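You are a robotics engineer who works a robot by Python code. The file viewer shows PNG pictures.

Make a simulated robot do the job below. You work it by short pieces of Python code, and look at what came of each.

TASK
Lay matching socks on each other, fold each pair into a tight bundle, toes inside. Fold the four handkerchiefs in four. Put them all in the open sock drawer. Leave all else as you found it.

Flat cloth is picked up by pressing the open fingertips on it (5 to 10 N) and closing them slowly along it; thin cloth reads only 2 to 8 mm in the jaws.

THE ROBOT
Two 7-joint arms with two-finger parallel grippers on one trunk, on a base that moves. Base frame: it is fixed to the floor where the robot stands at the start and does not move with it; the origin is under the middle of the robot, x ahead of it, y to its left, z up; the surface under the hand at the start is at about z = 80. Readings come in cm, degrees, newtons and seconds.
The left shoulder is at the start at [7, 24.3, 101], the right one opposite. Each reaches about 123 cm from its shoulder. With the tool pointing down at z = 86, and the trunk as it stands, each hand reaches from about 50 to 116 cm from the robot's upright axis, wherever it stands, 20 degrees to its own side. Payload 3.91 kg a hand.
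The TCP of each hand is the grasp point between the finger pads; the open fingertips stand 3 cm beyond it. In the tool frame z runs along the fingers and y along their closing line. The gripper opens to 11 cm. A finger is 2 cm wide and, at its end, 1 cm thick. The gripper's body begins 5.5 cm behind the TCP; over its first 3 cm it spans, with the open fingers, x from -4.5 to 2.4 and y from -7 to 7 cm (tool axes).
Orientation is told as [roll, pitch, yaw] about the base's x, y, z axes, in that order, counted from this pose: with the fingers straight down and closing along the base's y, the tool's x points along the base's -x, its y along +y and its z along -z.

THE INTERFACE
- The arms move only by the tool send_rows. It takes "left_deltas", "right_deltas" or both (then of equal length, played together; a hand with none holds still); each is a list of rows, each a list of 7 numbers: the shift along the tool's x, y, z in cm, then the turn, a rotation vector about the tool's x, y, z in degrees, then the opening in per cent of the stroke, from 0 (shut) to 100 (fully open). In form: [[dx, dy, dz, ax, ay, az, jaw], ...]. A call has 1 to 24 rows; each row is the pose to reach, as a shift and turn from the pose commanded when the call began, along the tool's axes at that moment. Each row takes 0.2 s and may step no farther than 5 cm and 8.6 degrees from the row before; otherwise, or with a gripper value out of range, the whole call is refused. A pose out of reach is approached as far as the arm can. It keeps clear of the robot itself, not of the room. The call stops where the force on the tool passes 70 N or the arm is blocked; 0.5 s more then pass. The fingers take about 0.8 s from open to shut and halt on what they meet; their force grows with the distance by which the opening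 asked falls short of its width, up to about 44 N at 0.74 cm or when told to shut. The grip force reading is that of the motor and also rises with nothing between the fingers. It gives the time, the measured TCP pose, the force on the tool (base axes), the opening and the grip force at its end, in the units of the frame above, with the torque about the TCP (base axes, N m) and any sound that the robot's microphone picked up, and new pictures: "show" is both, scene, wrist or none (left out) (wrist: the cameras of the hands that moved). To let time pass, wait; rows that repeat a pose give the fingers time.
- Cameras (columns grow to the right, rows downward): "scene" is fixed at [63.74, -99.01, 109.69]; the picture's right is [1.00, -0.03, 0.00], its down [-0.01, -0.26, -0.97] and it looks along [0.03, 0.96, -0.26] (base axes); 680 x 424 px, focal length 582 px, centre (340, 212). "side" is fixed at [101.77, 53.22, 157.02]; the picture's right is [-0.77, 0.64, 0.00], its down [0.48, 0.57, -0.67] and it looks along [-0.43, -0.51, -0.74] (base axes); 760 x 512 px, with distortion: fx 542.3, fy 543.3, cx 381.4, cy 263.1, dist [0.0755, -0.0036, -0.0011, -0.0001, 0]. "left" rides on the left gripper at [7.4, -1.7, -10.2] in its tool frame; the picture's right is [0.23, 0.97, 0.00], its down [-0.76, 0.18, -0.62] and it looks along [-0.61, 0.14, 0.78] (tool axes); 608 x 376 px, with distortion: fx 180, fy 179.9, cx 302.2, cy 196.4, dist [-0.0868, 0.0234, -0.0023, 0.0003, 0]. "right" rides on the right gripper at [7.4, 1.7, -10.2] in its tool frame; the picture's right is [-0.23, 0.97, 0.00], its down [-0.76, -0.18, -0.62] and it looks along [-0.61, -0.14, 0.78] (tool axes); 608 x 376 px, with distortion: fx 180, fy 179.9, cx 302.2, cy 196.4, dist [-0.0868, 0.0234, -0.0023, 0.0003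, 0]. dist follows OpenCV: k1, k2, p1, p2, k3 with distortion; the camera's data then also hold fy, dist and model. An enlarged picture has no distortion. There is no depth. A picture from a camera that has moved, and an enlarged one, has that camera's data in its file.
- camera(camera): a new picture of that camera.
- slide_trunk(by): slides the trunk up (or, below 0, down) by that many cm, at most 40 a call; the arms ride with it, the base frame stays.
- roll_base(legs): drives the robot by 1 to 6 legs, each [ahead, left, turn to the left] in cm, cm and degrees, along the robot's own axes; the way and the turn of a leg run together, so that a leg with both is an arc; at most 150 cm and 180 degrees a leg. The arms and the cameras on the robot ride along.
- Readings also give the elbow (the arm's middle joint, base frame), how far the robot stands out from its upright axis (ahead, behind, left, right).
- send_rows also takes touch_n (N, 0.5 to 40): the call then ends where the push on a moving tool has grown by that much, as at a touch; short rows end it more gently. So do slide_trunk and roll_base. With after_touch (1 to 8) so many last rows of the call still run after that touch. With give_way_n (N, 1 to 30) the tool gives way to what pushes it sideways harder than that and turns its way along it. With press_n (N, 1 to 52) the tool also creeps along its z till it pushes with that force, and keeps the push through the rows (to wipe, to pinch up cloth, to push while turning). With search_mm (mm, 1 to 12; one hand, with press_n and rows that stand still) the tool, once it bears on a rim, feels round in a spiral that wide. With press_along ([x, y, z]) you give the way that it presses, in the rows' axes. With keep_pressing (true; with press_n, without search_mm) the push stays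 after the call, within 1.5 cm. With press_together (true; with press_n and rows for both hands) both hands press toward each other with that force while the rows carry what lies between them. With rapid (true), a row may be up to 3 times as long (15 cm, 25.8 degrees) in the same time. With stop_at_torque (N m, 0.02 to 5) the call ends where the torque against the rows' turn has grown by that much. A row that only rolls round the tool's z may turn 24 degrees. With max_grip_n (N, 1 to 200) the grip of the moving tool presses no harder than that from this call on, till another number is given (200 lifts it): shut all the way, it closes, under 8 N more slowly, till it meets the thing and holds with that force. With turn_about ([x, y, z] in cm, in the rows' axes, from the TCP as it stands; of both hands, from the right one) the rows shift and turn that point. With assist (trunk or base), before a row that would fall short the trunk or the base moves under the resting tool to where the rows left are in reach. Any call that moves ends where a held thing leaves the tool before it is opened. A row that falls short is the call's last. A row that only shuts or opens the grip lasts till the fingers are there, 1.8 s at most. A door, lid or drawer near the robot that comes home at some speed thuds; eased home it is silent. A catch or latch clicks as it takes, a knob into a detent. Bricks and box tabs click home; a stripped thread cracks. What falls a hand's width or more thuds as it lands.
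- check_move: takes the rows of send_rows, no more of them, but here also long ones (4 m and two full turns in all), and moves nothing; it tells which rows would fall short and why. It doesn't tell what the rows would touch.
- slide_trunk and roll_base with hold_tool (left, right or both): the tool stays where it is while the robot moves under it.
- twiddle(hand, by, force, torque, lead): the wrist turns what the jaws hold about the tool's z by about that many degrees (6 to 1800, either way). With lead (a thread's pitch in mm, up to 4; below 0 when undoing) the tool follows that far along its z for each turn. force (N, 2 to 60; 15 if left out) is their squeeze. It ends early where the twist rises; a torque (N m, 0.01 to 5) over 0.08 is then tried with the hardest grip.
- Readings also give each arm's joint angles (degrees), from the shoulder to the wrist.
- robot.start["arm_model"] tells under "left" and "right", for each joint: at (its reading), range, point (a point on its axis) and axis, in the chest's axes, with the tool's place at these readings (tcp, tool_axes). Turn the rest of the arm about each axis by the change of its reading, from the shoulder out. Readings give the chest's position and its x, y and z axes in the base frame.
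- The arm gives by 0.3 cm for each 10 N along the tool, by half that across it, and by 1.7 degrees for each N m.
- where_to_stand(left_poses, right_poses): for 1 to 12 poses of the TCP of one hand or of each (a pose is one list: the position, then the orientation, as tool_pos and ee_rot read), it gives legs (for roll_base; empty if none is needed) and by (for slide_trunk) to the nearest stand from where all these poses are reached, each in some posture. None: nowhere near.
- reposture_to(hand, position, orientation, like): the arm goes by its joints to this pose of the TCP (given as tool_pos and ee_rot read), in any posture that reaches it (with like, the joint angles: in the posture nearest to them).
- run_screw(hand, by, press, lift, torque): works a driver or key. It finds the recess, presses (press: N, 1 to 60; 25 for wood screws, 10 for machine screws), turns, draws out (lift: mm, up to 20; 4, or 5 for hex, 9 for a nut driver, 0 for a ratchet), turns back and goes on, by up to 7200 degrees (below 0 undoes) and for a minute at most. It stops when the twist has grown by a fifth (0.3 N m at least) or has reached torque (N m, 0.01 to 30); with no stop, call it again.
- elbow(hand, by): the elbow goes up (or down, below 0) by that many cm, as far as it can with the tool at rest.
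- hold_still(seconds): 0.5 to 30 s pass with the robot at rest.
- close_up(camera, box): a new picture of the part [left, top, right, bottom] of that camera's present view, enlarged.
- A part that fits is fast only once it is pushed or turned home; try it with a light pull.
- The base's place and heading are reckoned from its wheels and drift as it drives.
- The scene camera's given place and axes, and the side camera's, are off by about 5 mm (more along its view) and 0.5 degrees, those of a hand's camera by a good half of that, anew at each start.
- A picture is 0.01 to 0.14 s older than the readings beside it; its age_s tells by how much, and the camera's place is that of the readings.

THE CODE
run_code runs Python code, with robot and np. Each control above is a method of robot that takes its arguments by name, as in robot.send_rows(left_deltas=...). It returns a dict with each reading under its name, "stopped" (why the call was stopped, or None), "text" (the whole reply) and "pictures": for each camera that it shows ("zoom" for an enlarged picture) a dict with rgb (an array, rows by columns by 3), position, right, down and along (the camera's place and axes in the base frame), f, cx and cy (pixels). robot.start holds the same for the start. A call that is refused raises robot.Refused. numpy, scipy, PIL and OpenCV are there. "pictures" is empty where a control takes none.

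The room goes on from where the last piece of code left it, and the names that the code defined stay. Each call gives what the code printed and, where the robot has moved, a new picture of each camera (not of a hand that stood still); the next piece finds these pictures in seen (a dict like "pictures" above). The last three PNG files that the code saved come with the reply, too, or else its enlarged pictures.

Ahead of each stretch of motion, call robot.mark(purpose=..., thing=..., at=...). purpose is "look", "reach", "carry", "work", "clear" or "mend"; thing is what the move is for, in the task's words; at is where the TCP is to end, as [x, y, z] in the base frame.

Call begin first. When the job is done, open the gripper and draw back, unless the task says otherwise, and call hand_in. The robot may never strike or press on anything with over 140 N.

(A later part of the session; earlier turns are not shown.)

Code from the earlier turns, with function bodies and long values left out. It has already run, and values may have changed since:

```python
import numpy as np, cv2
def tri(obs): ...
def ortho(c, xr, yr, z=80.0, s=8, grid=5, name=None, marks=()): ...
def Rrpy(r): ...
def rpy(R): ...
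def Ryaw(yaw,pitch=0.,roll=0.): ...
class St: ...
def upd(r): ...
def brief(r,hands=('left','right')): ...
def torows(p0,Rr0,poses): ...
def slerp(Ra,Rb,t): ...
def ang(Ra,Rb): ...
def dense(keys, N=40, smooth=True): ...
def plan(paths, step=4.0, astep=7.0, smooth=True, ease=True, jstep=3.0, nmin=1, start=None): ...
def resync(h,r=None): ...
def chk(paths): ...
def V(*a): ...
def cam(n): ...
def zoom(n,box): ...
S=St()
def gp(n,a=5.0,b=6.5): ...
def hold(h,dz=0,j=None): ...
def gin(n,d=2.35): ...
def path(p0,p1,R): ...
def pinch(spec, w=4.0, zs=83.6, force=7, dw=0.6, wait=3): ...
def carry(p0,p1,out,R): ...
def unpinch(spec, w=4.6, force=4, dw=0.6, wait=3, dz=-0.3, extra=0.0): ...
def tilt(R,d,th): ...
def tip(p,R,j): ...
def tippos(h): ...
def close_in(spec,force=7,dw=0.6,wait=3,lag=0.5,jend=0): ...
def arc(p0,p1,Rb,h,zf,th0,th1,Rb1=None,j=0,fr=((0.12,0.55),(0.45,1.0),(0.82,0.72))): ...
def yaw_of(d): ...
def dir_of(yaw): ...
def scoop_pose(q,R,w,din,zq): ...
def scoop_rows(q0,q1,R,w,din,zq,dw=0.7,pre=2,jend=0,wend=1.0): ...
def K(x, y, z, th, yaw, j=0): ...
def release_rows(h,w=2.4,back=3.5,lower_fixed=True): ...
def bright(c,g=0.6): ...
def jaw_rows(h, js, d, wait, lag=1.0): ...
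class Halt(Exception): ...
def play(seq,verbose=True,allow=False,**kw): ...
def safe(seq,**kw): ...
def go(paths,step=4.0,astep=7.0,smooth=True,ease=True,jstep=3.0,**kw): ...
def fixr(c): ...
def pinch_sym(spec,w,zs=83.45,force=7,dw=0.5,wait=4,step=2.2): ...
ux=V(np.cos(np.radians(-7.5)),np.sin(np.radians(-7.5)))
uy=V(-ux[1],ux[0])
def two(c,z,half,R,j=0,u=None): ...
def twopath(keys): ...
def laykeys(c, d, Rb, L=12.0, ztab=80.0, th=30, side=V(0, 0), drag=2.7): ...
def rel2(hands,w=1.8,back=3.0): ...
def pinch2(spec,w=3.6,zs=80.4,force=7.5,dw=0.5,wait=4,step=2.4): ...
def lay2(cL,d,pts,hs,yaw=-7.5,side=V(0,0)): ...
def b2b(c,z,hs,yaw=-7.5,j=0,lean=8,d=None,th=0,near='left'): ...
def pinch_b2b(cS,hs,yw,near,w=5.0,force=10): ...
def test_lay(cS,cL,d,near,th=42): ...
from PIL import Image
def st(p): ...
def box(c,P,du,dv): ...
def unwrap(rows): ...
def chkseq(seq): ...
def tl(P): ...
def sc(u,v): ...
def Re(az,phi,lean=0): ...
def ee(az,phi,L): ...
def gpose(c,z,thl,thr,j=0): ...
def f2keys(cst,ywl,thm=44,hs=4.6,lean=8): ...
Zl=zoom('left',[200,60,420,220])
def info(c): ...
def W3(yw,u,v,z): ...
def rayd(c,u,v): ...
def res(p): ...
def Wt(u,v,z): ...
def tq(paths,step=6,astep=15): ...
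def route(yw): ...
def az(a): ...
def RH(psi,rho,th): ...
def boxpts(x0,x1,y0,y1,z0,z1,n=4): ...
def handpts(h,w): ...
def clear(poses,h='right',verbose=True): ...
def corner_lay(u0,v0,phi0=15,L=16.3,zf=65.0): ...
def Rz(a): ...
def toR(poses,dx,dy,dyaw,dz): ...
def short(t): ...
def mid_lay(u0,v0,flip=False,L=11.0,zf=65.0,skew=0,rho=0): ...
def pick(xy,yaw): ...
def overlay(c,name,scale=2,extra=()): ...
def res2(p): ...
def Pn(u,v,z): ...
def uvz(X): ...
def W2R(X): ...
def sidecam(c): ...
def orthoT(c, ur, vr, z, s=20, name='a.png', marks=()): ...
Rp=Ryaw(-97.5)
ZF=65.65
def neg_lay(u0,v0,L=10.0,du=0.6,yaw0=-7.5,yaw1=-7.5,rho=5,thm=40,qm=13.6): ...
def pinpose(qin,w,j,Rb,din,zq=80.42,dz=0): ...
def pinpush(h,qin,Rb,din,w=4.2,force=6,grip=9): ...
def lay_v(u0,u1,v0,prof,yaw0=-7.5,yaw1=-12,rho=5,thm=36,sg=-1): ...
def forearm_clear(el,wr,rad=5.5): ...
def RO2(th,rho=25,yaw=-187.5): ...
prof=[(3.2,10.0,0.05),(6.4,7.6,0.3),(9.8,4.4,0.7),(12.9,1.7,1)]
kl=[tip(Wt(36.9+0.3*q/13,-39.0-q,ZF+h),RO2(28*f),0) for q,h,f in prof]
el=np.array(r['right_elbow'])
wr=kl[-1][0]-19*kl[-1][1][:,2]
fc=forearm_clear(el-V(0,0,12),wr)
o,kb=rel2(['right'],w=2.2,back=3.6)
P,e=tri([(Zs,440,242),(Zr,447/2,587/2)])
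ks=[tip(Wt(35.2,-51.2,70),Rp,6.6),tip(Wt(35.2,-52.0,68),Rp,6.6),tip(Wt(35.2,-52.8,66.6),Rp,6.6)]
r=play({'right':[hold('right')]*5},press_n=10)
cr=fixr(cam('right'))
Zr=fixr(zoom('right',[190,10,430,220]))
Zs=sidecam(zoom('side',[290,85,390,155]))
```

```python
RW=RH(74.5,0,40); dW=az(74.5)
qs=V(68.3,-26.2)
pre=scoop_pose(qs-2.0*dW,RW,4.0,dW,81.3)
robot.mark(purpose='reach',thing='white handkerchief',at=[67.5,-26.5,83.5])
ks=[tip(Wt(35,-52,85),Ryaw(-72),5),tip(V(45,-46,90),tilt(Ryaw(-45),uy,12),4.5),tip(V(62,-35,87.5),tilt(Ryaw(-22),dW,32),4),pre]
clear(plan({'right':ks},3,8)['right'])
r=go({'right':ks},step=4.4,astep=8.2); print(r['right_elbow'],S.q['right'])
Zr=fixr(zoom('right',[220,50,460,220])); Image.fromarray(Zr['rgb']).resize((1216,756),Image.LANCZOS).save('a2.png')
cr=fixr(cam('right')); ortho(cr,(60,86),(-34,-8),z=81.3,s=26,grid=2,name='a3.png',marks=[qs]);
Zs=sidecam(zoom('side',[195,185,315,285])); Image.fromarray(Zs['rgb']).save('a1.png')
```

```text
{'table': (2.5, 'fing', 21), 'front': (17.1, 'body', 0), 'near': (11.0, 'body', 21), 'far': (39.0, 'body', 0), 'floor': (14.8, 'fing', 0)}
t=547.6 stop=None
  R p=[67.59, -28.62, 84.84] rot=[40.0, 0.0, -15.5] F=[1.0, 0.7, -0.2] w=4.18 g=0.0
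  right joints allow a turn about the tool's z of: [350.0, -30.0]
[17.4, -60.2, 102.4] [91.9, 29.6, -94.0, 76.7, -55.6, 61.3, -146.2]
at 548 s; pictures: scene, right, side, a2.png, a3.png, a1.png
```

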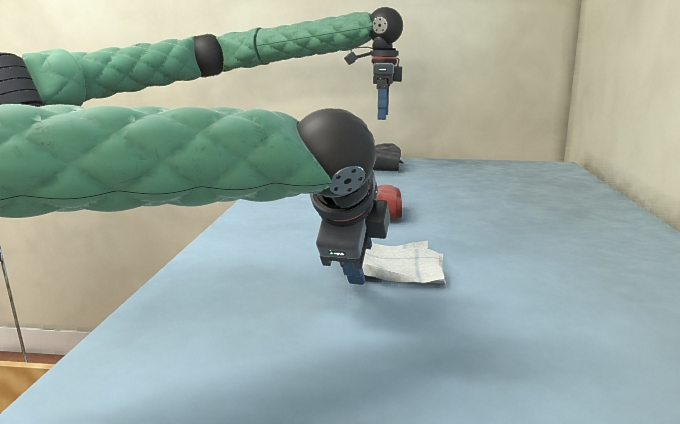

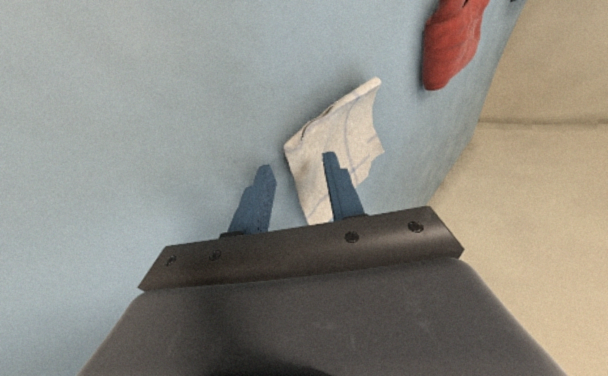

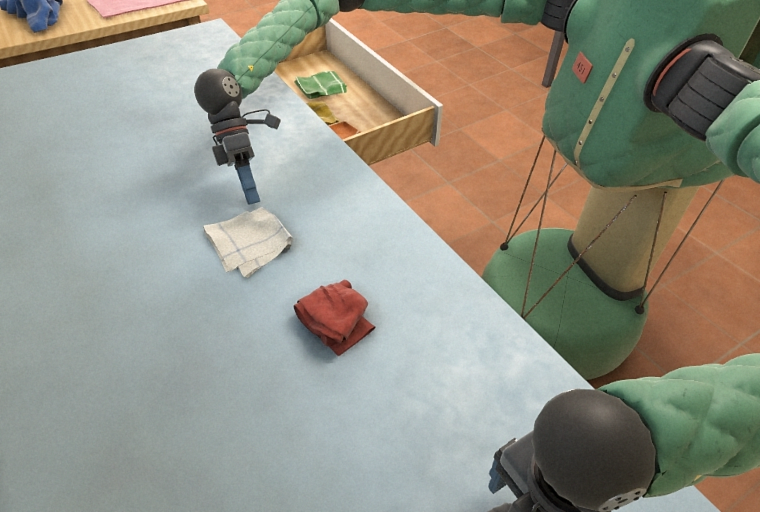

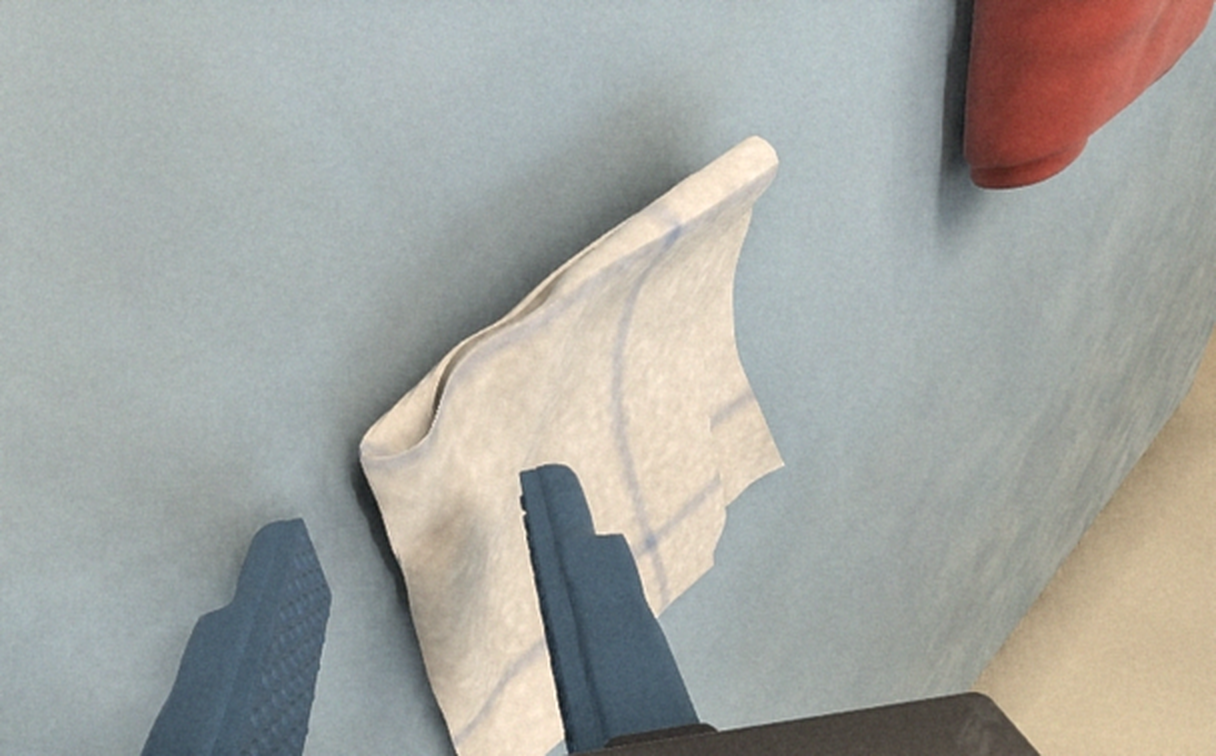

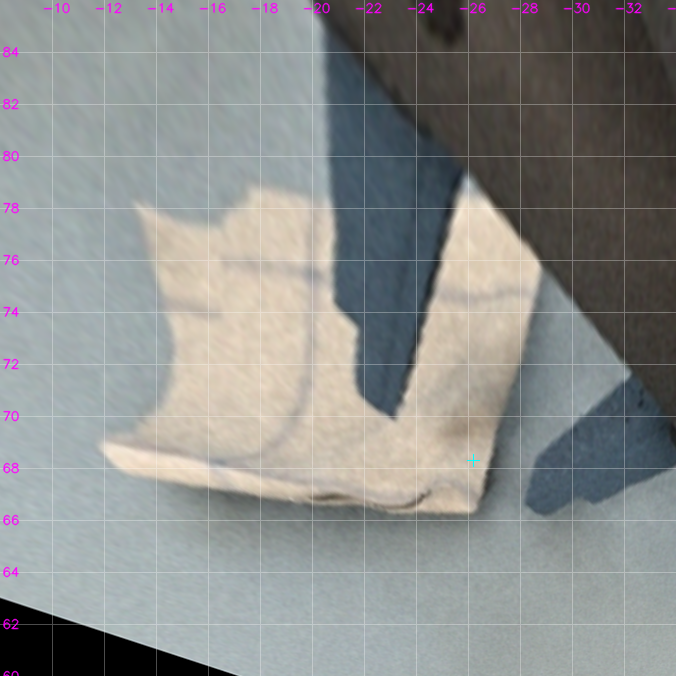

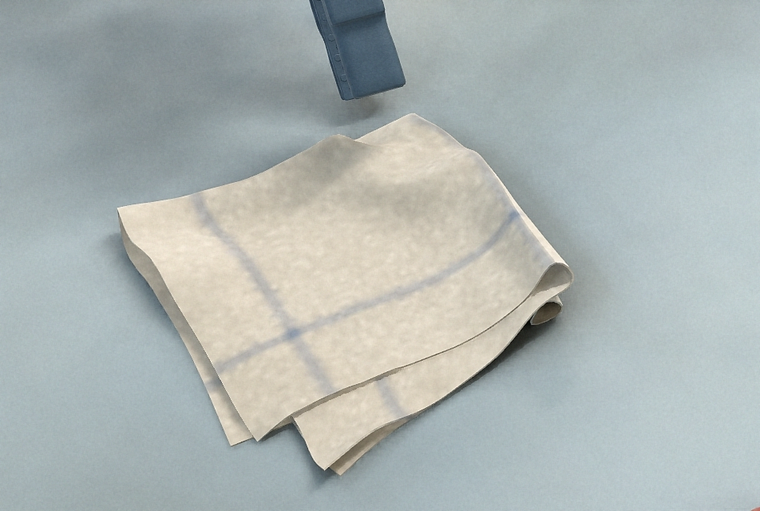

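```python
robot.mark(purpose='reach',thing='white handkerchief',at=[67.6,-25.5,83.4])
rows=scoop_rows(V(67.5,-27.6),V(68.2,-23.9),RW,4.0,dW,80.88,dw=0.6,pre=3)
r=safe({'right':rows})
t0=tippos('right')
if S.w['right']>0.17:
    ks=[tip(t0+V(0.8,0.8,3.5),RH(66,8,36),0),tip(t0+V(3.5,3,11),RH(46,22,17),0),tip(t0+V(4,1,19),RH(15,32,3),0),tip(V(68,-35,103),RH(-40,37,0),0),tip(V(61,-47,103),RH(-90,37,0),0)]
    robot.mark(purpose='carry',thing='white handkerchief',at=list(np.round(ks[-1][0],1)))
    r=go({'right':ks},step=4,astep=8); print(r['right_elbow'])
csn=cam('scene'); cs=sidecam(cam('side'))
Zc=zoom('scene',box(csn,V(60,-48,95),200,125)); Image.fromarray(Zc['rgb']).resize((1020,636),Image.LANCZOS).save('a1.png')
Zs=zoom('side',box(cs,V(61,-47,95),75,50)); Image.fromarray(Zs['rgb']).save('a2.png')
Zr=zoom('right',[200,60,400,220]); Image.fromarray(Zr['rgb']).save('a3.png')
```

```text
t=549.9 stop=None
  R p=[67.72, -25.54, 83.56] rot=[40.4, 0.3, -15.5] F=[0.8, 1.9, 4.6] w=0.26 g=44.4
  right joints allow a turn about the tool's z of: [350.0, -30.0]
t=555.7 stop=None
  R p=[59.12, -47.16, 105.35] rot=[-0.2, 37.0, -180.0] F=[1.0, 1.4, 0.5] w=0.26 g=44.0
  right joints allow a turn about the tool's z of: [140.0, -200.0]
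[-0.2, -63.2, 129.4]
at 557 s; pictures: scene, right, side, a1.png, a2.png, a3.png
```

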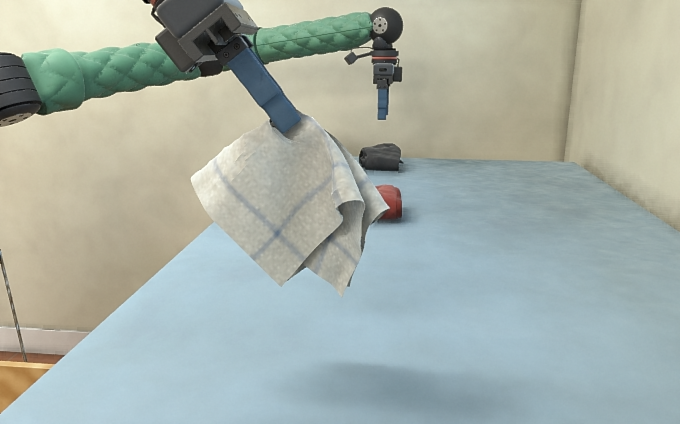

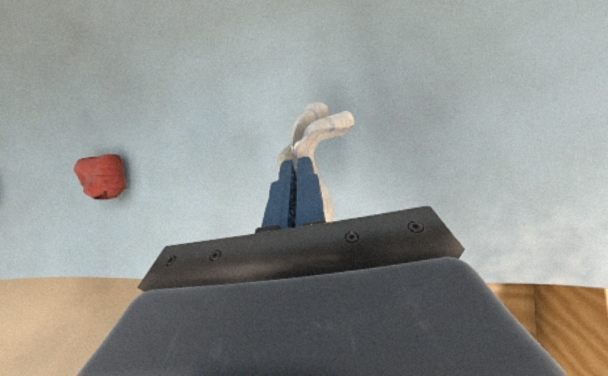

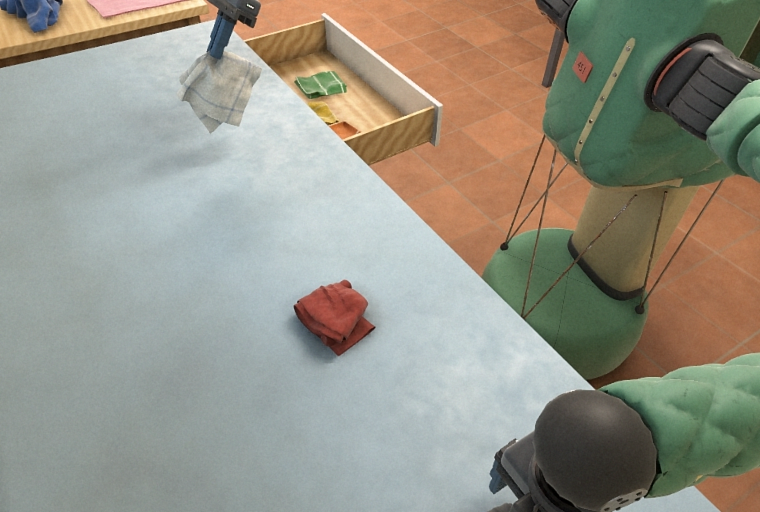

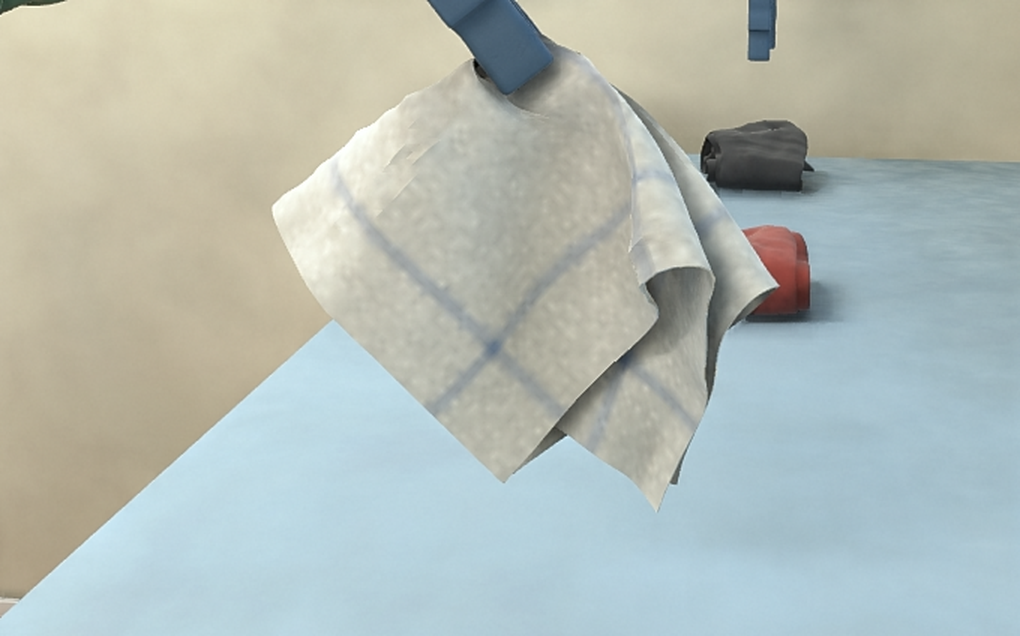

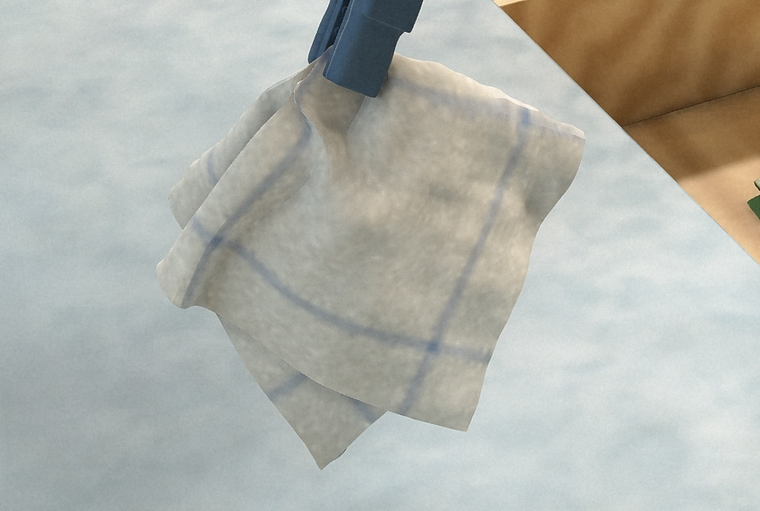

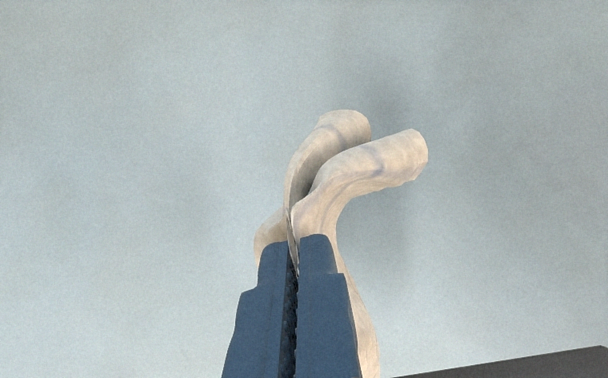

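```python
def table_corner_lay(p0,psi0=37.5,L=16.8,zf=80.0):
    ks=[]
    for q,h,rho,th in [(-0.8,L+4,37,0),(0,L+1.0,37,0),(3.2,L-0.6,37,2),(7.6,L-3.4,37,8),(12.4,9.2,32,18),(17,4.9,19,31),(20.8,1.5,4,41)]:
        ks.append(tip(V(*(p0-q*az(psi0)),zf+h),RH(psi0+37-rho,rho,th),0))
    return ks
lk=table_corner_lay(V(77,-19),30)
ks=[tip(V(68,-37,103),RH(-45,37,0),0),tip(V(75.5,-24,102.5),RH(10,37,0),0)]+lk
print(tq({'right':ks},4,8)); clear(plan({'right':ks},3,8)['right'])
robot.mark(purpose='mend',thing='white handkerchief',at=list(np.round(lk[-1][0],1)))
r=go({'right':ks[:4]},step=4,astep=8.2); el=np.array(r['right_elbow']); print(el,S.q['right'])
if el[2]>98:
    r=go({'right':ks[4:]},step=2.7,astep=7.5); print(r['right_elbow'],S.q['right'])
cs=sidecam(cam('side')); Zs=sidecam(zoom('side',box(cs,V(67,-24,80),66,44))); Image.fromarray(Zs['rgb']).save('a1.png')
ortho(Zs,(54,82),(-38,-10),z=80.4,s=24,grid=2,name='a2.png');
```

```text
(False, 'CHECK: right hand would fall short: row 14, 15, 16 (row 14: the arm is stretched; short by 1.1 cm and 3.0 degrees; another posture of the arm reaches the last pose; with assist the robot looks for a place from which the rows are i')
{'table': (2.6, 'fing', 26), 'front': (41.7, 'cam', 26), 'near': (7.9, 'body', 26), 'far': (58.7, 'ball', 26), 'floor': (17.5, 'body', 26)}
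CHECK: right hand would fall short: row 15, 16, 17 (row 15: the arm is stretched; short by 1.8 cm and 5.0 degrees; no clear posture reaches the last pose from here; it does with the base 10.0 cm ahead and 0.0 to the left; it does with the tool turned by [12.0, -21.0, -18.0] degrees about the base axes; with assist the robot looks for a place from which the rows are in reach)
Traceback (most recent call last):
  File "code167", line 10, in <module>
    r=go({'right':ks[:4]},step=4,astep=8.2); el=np.array(r['right_elbow']); print(el,S.q['right'])
  File "code36", line 33, in go
    return safe(plan(paths,step,astep,smooth,ease,jstep),**kw)
  File "code36", line 30, in safe
    if not chkseq(seq): raise Halt('check')
                        ^^^^^^^^^^^^^^^^^^^
Halt: check
at 557 s; pictures: scene, side
```

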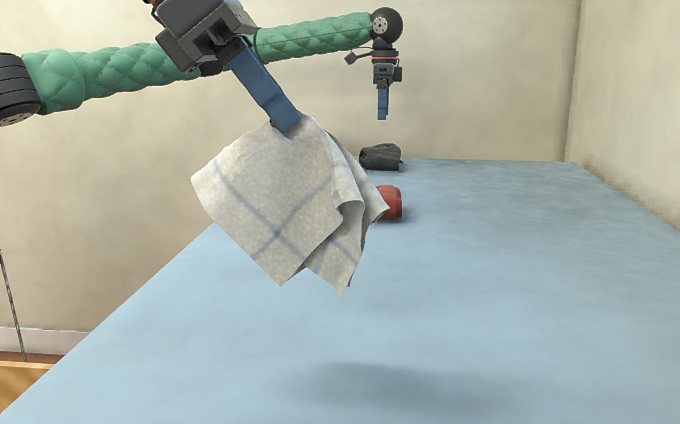

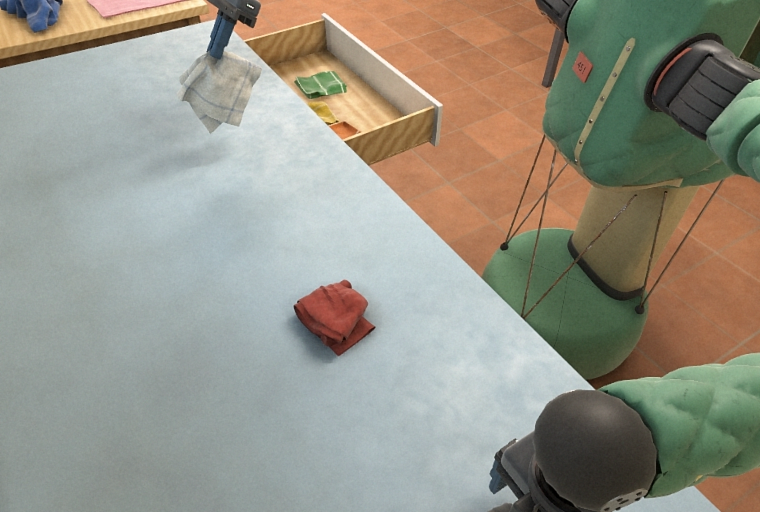

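```python
for p0,ps in [(V(70,-22),22),(V(68.5,-22),22),(V(67,-22),18)]:
    lk=table_corner_lay(p0,ps)
    ks=[tip(V(64.5,-37,102.5),RH(-48,37,0),0),tip(V(*(p0+V(-0.5,-4)),101.5),RH(ps-18,37,0),0)]+lk
    ok,t=tq({'right':ks},4,8); ok2,_=tq({'right':ks[:4]},4,8); print(p0,ok,ok2,t[:120])
    if ok and ok2: break
robot.mark(purpose='mend',thing='white handkerchief',at=list(np.round(lk[-1][0],1)))
r=go({'right':ks[:4]},step=4,astep=8.2); el=np.array(r['right_elbow']); print(el,S.q['right'])
if el[2]>98:
    r=go({'right':ks[4:]},step=2.7,astep=7.5); print(r['right_elbow'],S.q['right'])
cs=sidecam(cam('side')); Zs=sidecam(zoom('side',box(cs,V(59,-26,80),66,44))); Image.fromarray(Zs['rgb']).save('a1.png')
ortho(Zs,(44,74),(-42,-12),z=80.4,s=24,grid=2,name='a2.png');
```

```text
[ 70. -22.] True True 
t=560.6 stop=None
  R p=[70.56, -23.9, 100.17] rot=[-0.1, 37.4, -68.3] F=[0.1, 0.0, -0.3] w=0.26 g=44.0
  right joints allow a turn about the tool's z of: [280.0, -90.0]
[ 25.5 -47.8 111.5] [101.5, 13.7, -95.1, 52.6, -42.4, 94.8, -89.1]
t=563.7 stop=None
  R p=[49.66, -31.6, 83.76] rot=[41.2, 3.5, -32.5] F=[0.7, 0.6, 0.7] w=0.26 g=44.2
  right joints allow a turn about the tool's z of: [330.0, -60.0]
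[1.8, -71.1, 101.8] [91.3, 49.8, -94.4, 108.3, -71.1, 48.7, -115.1]
at 564 s; pictures: scene, right, side, a1.png, a2.png
```

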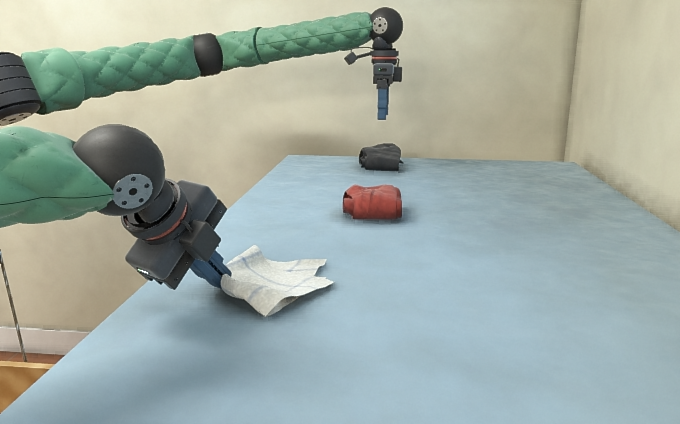

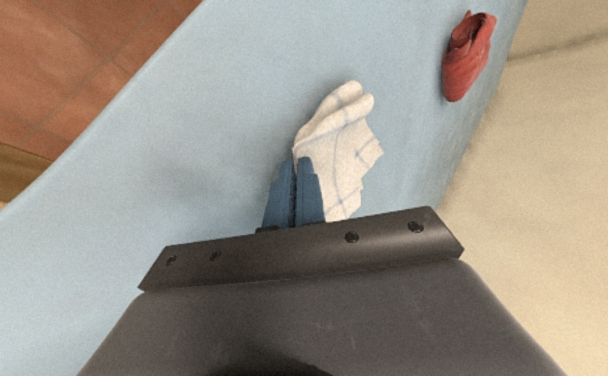

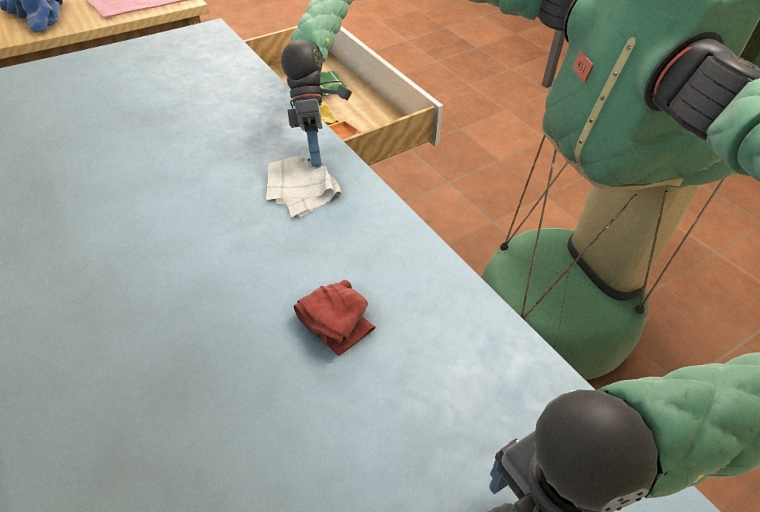

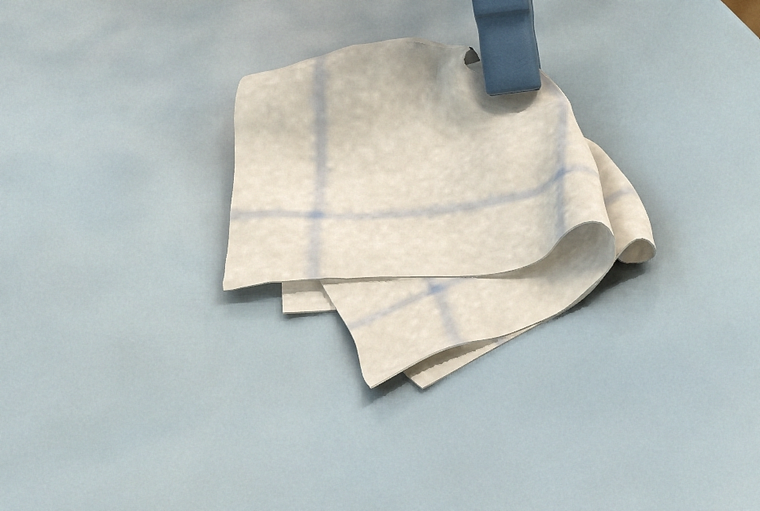

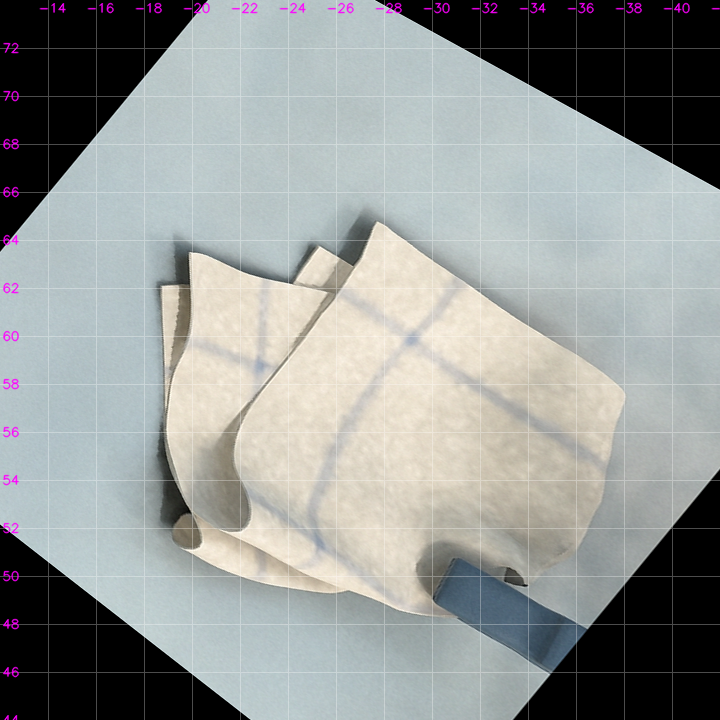

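```python
o,kb=rel2(['right'],w=2.0,back=3.5)
robot.mark(purpose='mend',thing='white handkerchief',at=[64.5,-29,83.2])
RT=Ryaw(-35)
ks=[kb['right'],tip(V(53,-33,88),tilt(Ryaw(-33),az(55),22),3),tip(V(64.6,-29.2,86.0),RT,3.7)]
play(o,verbose=False); r=go({'right':ks},step=4,astep=8); print(r['right_elbow'])
Zr=fixr(zoom('right',[220,60,420,200])); Image.fromarray(Zr['rgb']).resize((1216,756),Image.LANCZOS).save('a1.png')
cr=fixr(cam('right')); ortho(cr,(50,72),(-40,-14),z=80.6,s=32,grid=2,name='a2.png')
Zc=zoom('scene',[215,230,365,325]); Image.fromarray(Zc['rgb']).resize((1020,636),Image.LANCZOS).save('a3.png')
```

```text
t=566.8 stop=None
  R p=[64.49, -29.27, 89.01] rot=[0.3, 0.2, -34.8] F=[0.7, -0.2, 0.1] w=3.76 g=0.0
  right joints allow a turn about the tool's z of: [300.0, -60.0]
[20.4, -54.8, 113.1]
at 567 s; pictures: scene, right, side, a1.png, a2.png, a3.png
```

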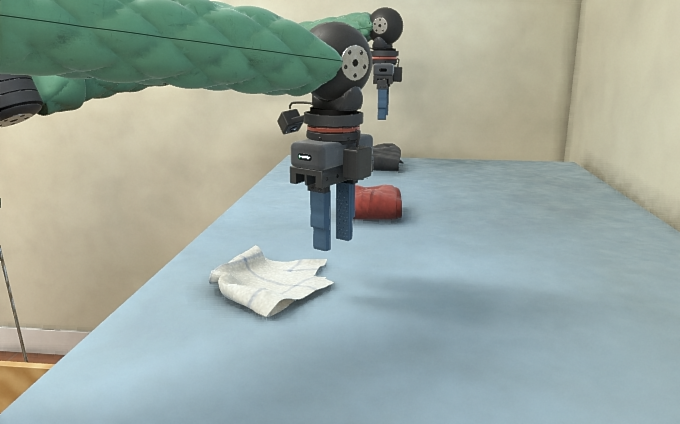

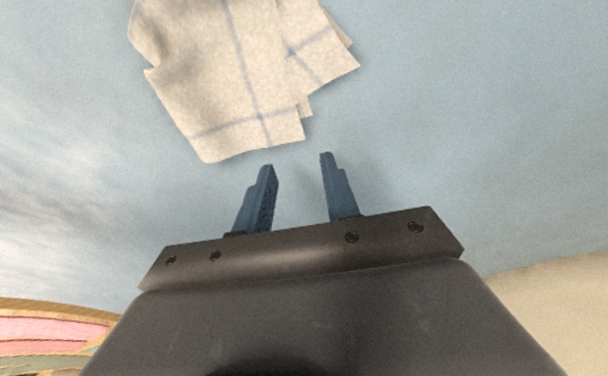

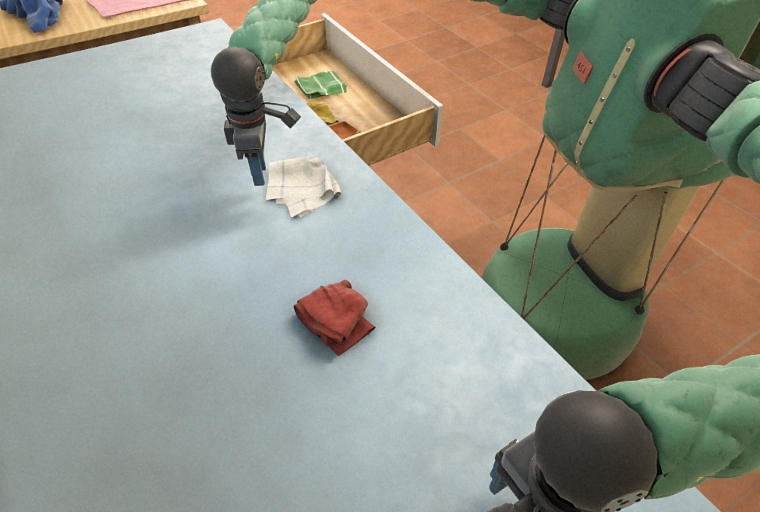

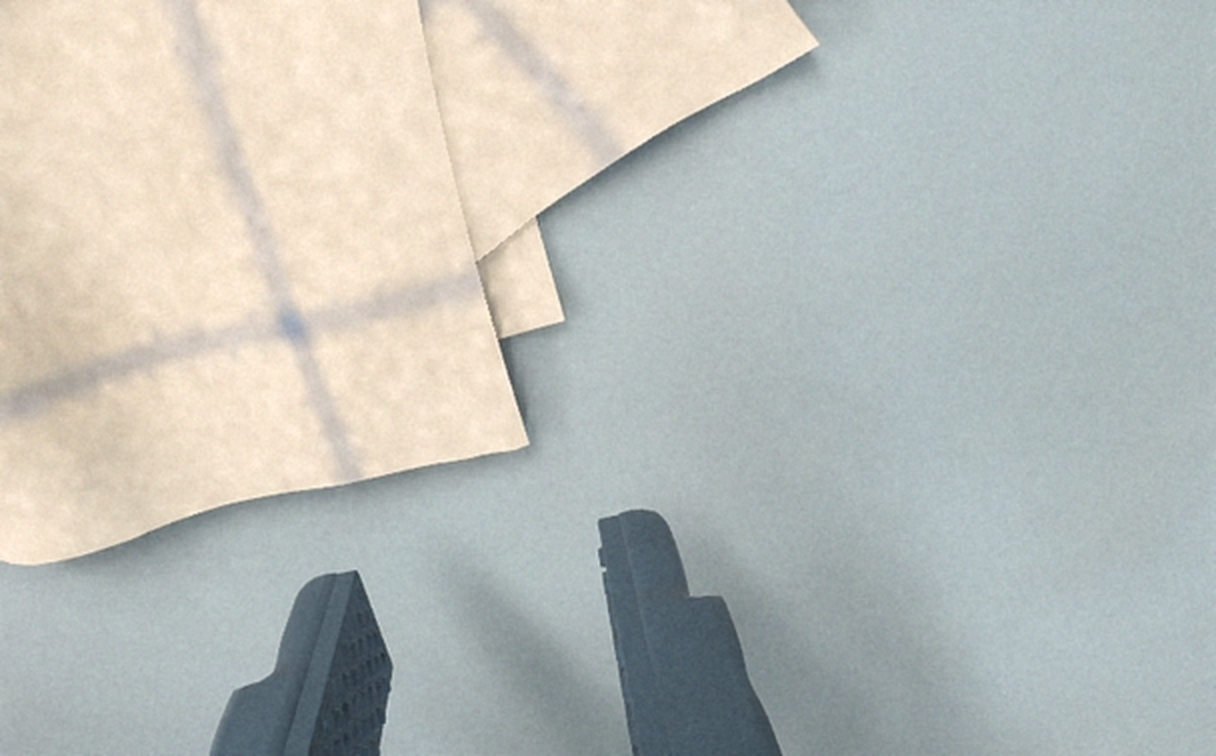

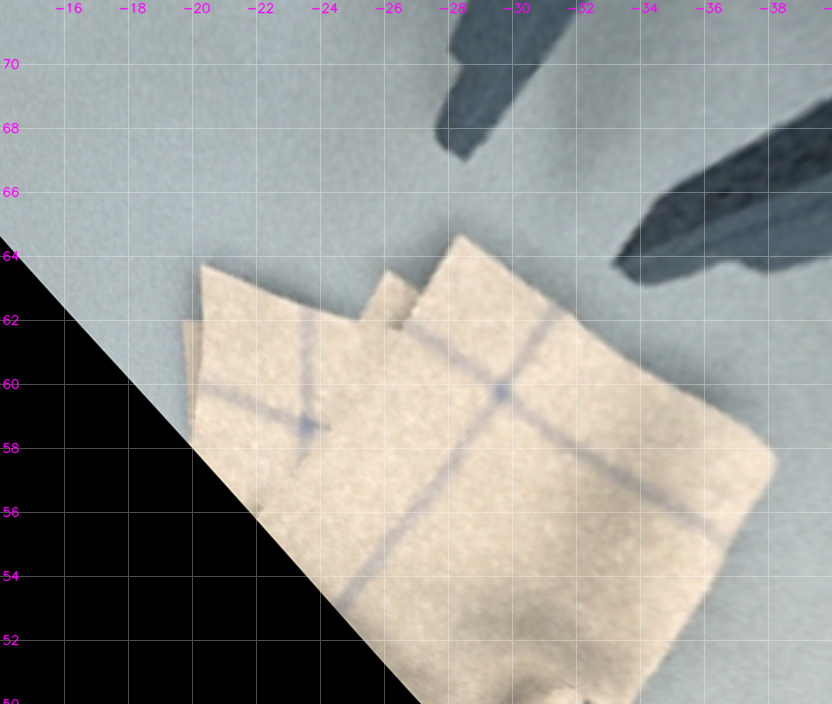

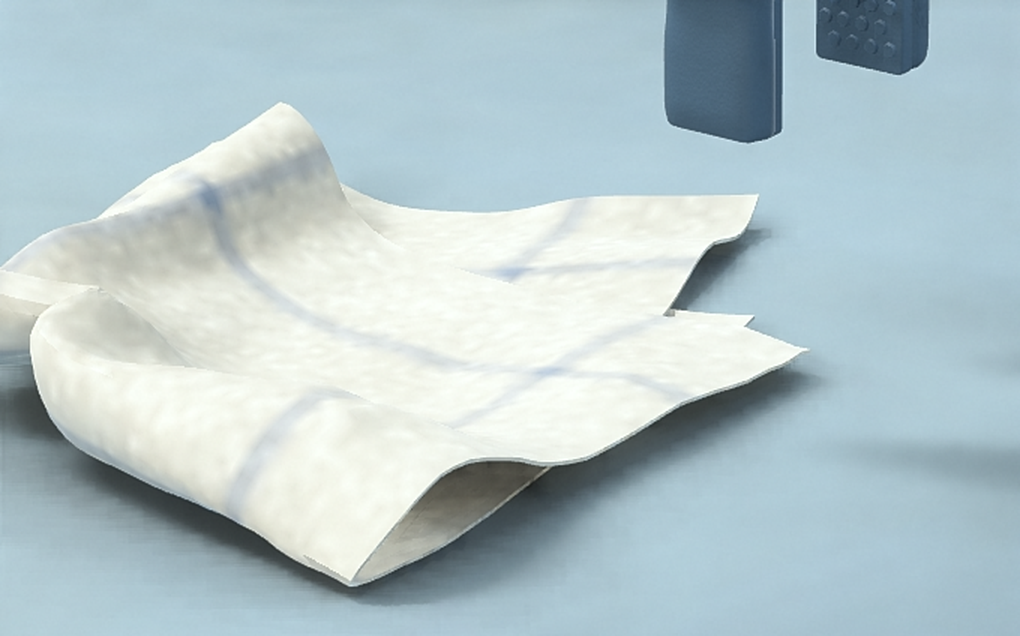

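```python
Tc=V(64.7,-28.3); e1=az(233); e2=az(143); RT=Ryaw(-37)
cg=Tc+1.55*e1+0.2*e2
robot.mark(purpose='mend',thing='white handkerchief',at=[*np.round(cg,1),83.2])
go({'right':[tip(V(*cg,82),RT,3.7),tip(V(*cg,80.3),RT,3.7)]},step=2.4,verbose=False)
js=list(np.arange(3.2,1.19,-0.5))+[0,0]
r=play({'right':jaw_rows('right',js,V(0,0),4)},press_n=7.5)
if S.w['right']>0.11:
    ks=[tip(V(*(cg+0.5*e2),84),RT,0),tip(V(59,-28,94),RT,0),tip(V(58,-28,108),Ryaw(-34),0),tip(V(64,-27,121),Ryaw(-27.5),0)]
    robot.mark(purpose='mend',thing='white handkerchief',at=[64,-27,124])
    r=go({'right':ks},step=4.2); print(r['right_elbow'])
    robot.hold_still(seconds=1.5)
Zc=zoom('scene',[200,0,500,230]); Image.fromarray(Zc['rgb']).resize((1020,636),Image.LANCZOS).save('a1.png')
Zr=fixr(zoom('right',[205,50,405,190])); Image.fromarray(Zr['rgb']).resize((1216,756),Image.LANCZOS).save('a2.png')
cs=sidecam(cam('side')); Zs=sidecam(zoom('side',box(cs,V(64,-27,100),130,90))); Image.fromarray(Zs['rgb']).save('a3.png')
```

```text
t=576.2 stop=None
  R p=[63.54, -29.5, 83.11] rot=[-0.2, 0.1, -37.1] F=[0.3, -0.3, 7.2] w=0.24 g=5.3
  right joints allow a turn about the tool's z of: [290.0, -60.0]
t=579.1 stop=None
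  R p=[63.74, -27.18, 123.88] rot=[0.1, -0.1, -27.6] F=[0.7, 0.4, -0.4] w=0.22 g=5.0
  right joints allow a turn about the tool's z of: [310.0, -50.0]
[19.1, -47.0, 127.7]
at 583 s; pictures: scene, right, side, a1.png, a2.png, a3.png
```

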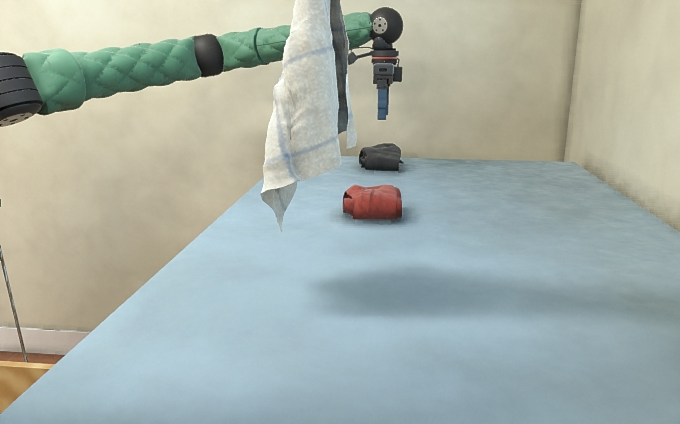

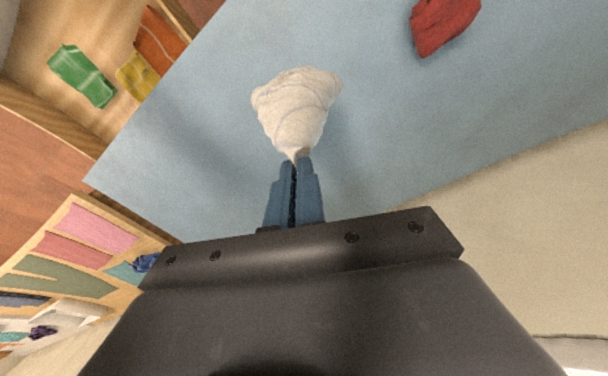

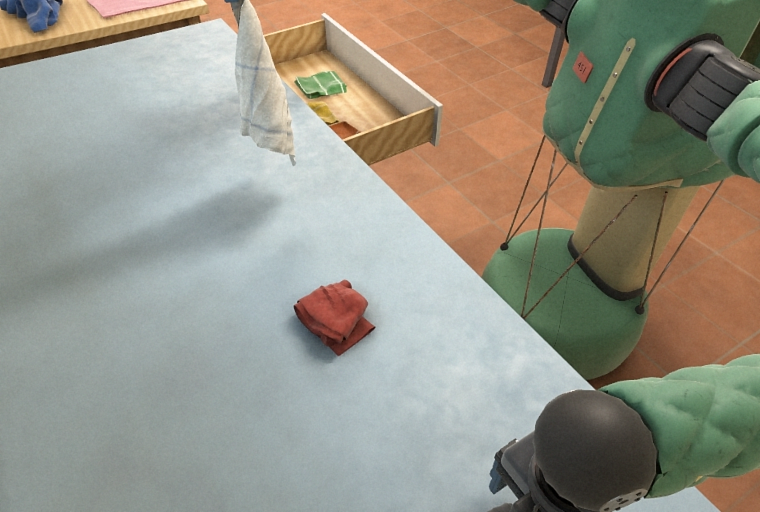

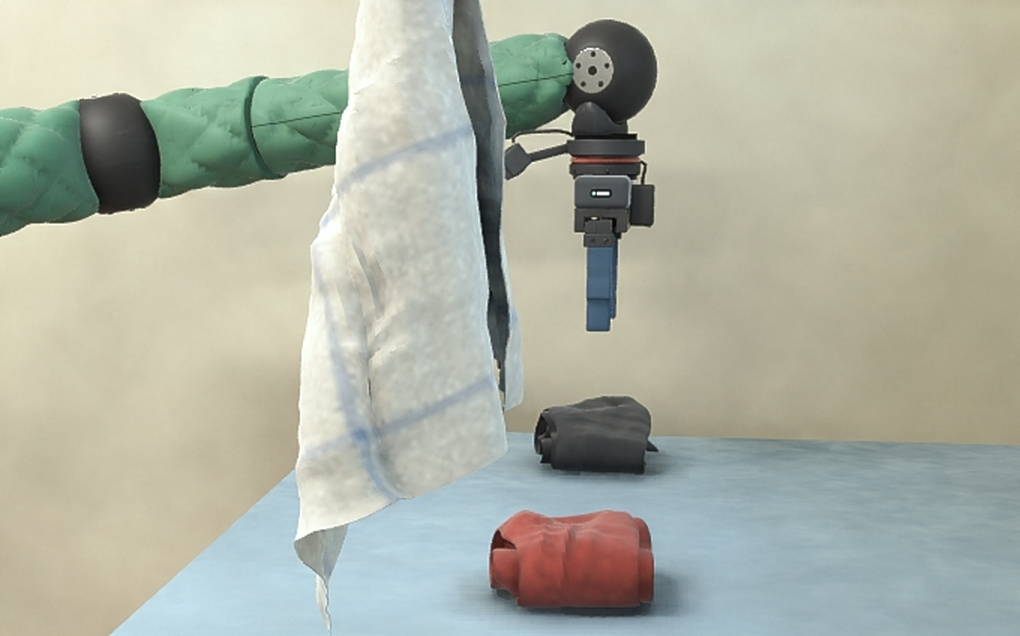

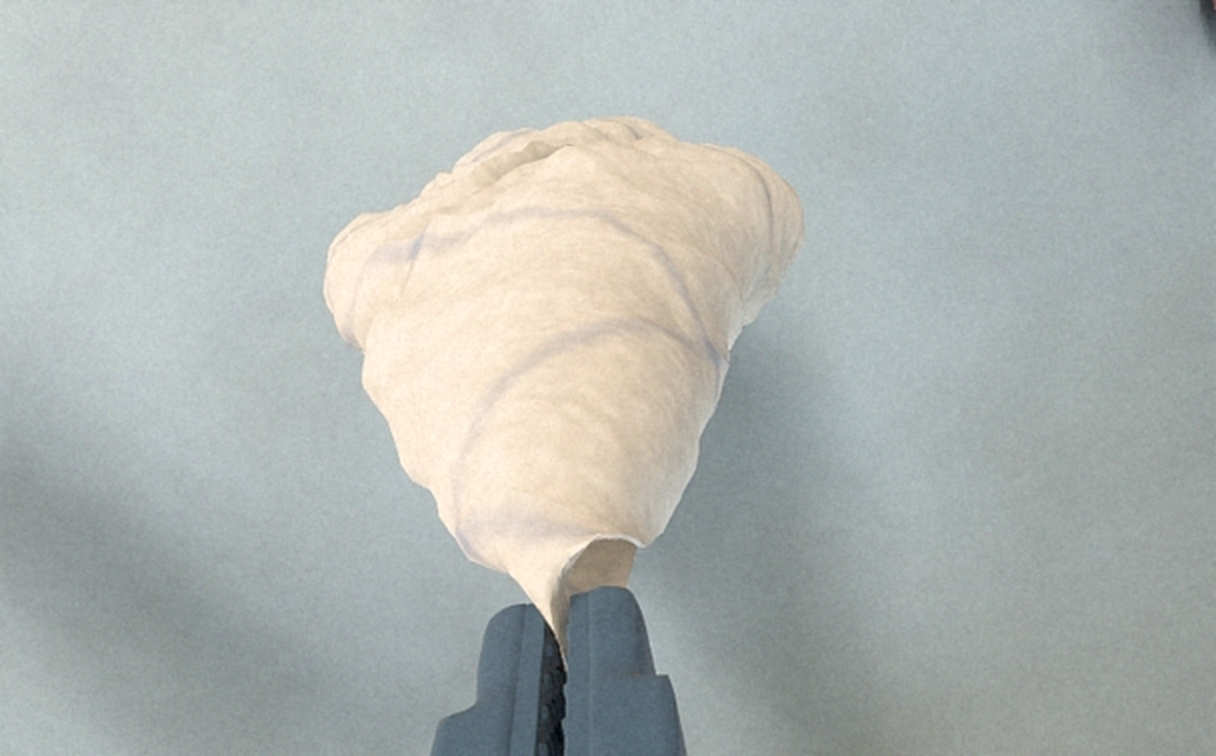

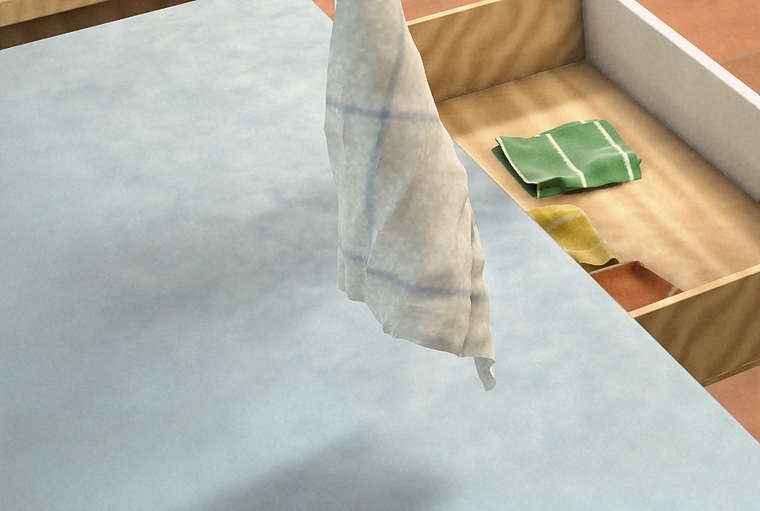

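```python
TRw=V(66,-27,123)
Rk=[tip(V(65,-27,122),Ryaw(-115),0),tip(TRw,Ryaw(-205),0)]
ygw=-25; RgW=tilt(Ryaw(ygw),az(ygw),70)
Lk=[tip(V(66,28,98),tilt(Ryaw(-15),az(-20),25),4),tip(V(53,-2,101),tilt(Ryaw(-22),az(-25),58),3),tip(V(51,-17,103),RgW,2.6)]
robot.mark(purpose='mend',thing='white handkerchief',at=[59,-24,101])
r=go({'right':Rk,'left':Lk},step=4.4,astep=8.2); print(r['right_elbow'],r['left_elbow'],S.q)
robot.hold_still(seconds=1.5)
Zc=zoom('scene',[230,30,450,190]); Image.fromarray(Zc['rgb']).resize((1020,636),Image.LANCZOS).save('a1.png')
Zl=zoom('left',[235,60,395,190]); Image.fromarray(Zl['rgb']).resize((1216,756),Image.LANCZOS).save('a2.png')
cs=sidecam(cam('side')); Zs=sidecam(zoom('side',box(cs,V(64,-26,100),90,60))); Image.fromarray(Zs['rgb']).save('a3.png')
```

```text
Traceback (most recent call last):
  File "code171", line 6, in <module>
    r=go({'right':Rk,'left':Lk},step=4.4,astep=8.2); print(r['right_elbow'],r['left_elbow'],S.q)
  File "code36", line 33, in go
    return safe(plan(paths,step,astep,smooth,ease,jstep),**kw)
                ~~~~^^^^^^^^^^^^^^^^^^^^^^^^^^^^^^^^^^^^
ValueError: operands could not be broadcast together with shapes (120,) (80,)
at 583 s; pictures: none, as the robot has not moved
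```

```python
Rk=[tip(V(64.5,-27,121.7),Ryaw(-87),0),tip(V(65.3,-27,122.4),Ryaw(-147),0),tip(TRw,Ryaw(-205),0)]
robot.mark(purpose='mend',thing='white handkerchief',at=[59,-24,101])
r=go({'right':Rk,'left':Lk},step=4.4,astep=8.2); print(r['right_elbow'],r['left_elbow'],S.q)
robot.hold_still(seconds=1.5)
Zc=zoom('scene',[230,30,450,190]); Image.fromarray(Zc['rgb']).resize((1020,636),Image.LANCZOS).save('a1.png')
Zl=zoom('left',[235,60,395,190]); Image.fromarray(Zl['rgb']).resize((1216,756),Image.LANCZOS).save('a2.png')
cs=sidecam(cam('side')); Zs=sidecam(zoom('side',box(cs,V(64,-26,100),90,60))); Image.fromarray(Zs['rgb']).save('a3.png')
```

```text
t=589.1 stop=None
  R p=[65.87, -27.16, 125.81] rot=[-0.1, -0.1, 155.4] F=[0.6, 0.3, -0.1] w=0.22 g=4.4
  L p=[48.39, -15.7, 104.03] rot=[0.0, -70.1, -25.3] F=[-1.9, -0.4, -3.4] w=2.66 g=0.0
  left joints allow a turn about the tool's z of: [310.0, -170.0] | right joints allow a turn about the tool's z of: [140.0, -220.0]
[17.5, -40.4, 134.7] [44.5, 40.0, 116.8] {'left': [111.6, 39.4, -99.5, 132.3, 33.9, -82.4, 95.4], 'right': [130.1, 8.5, -117.1, 52.9, -47.5, 99.5, 43.8]}
at 591 s; pictures: scene, right, left, side, a1.png, a2.png, a3.png
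```

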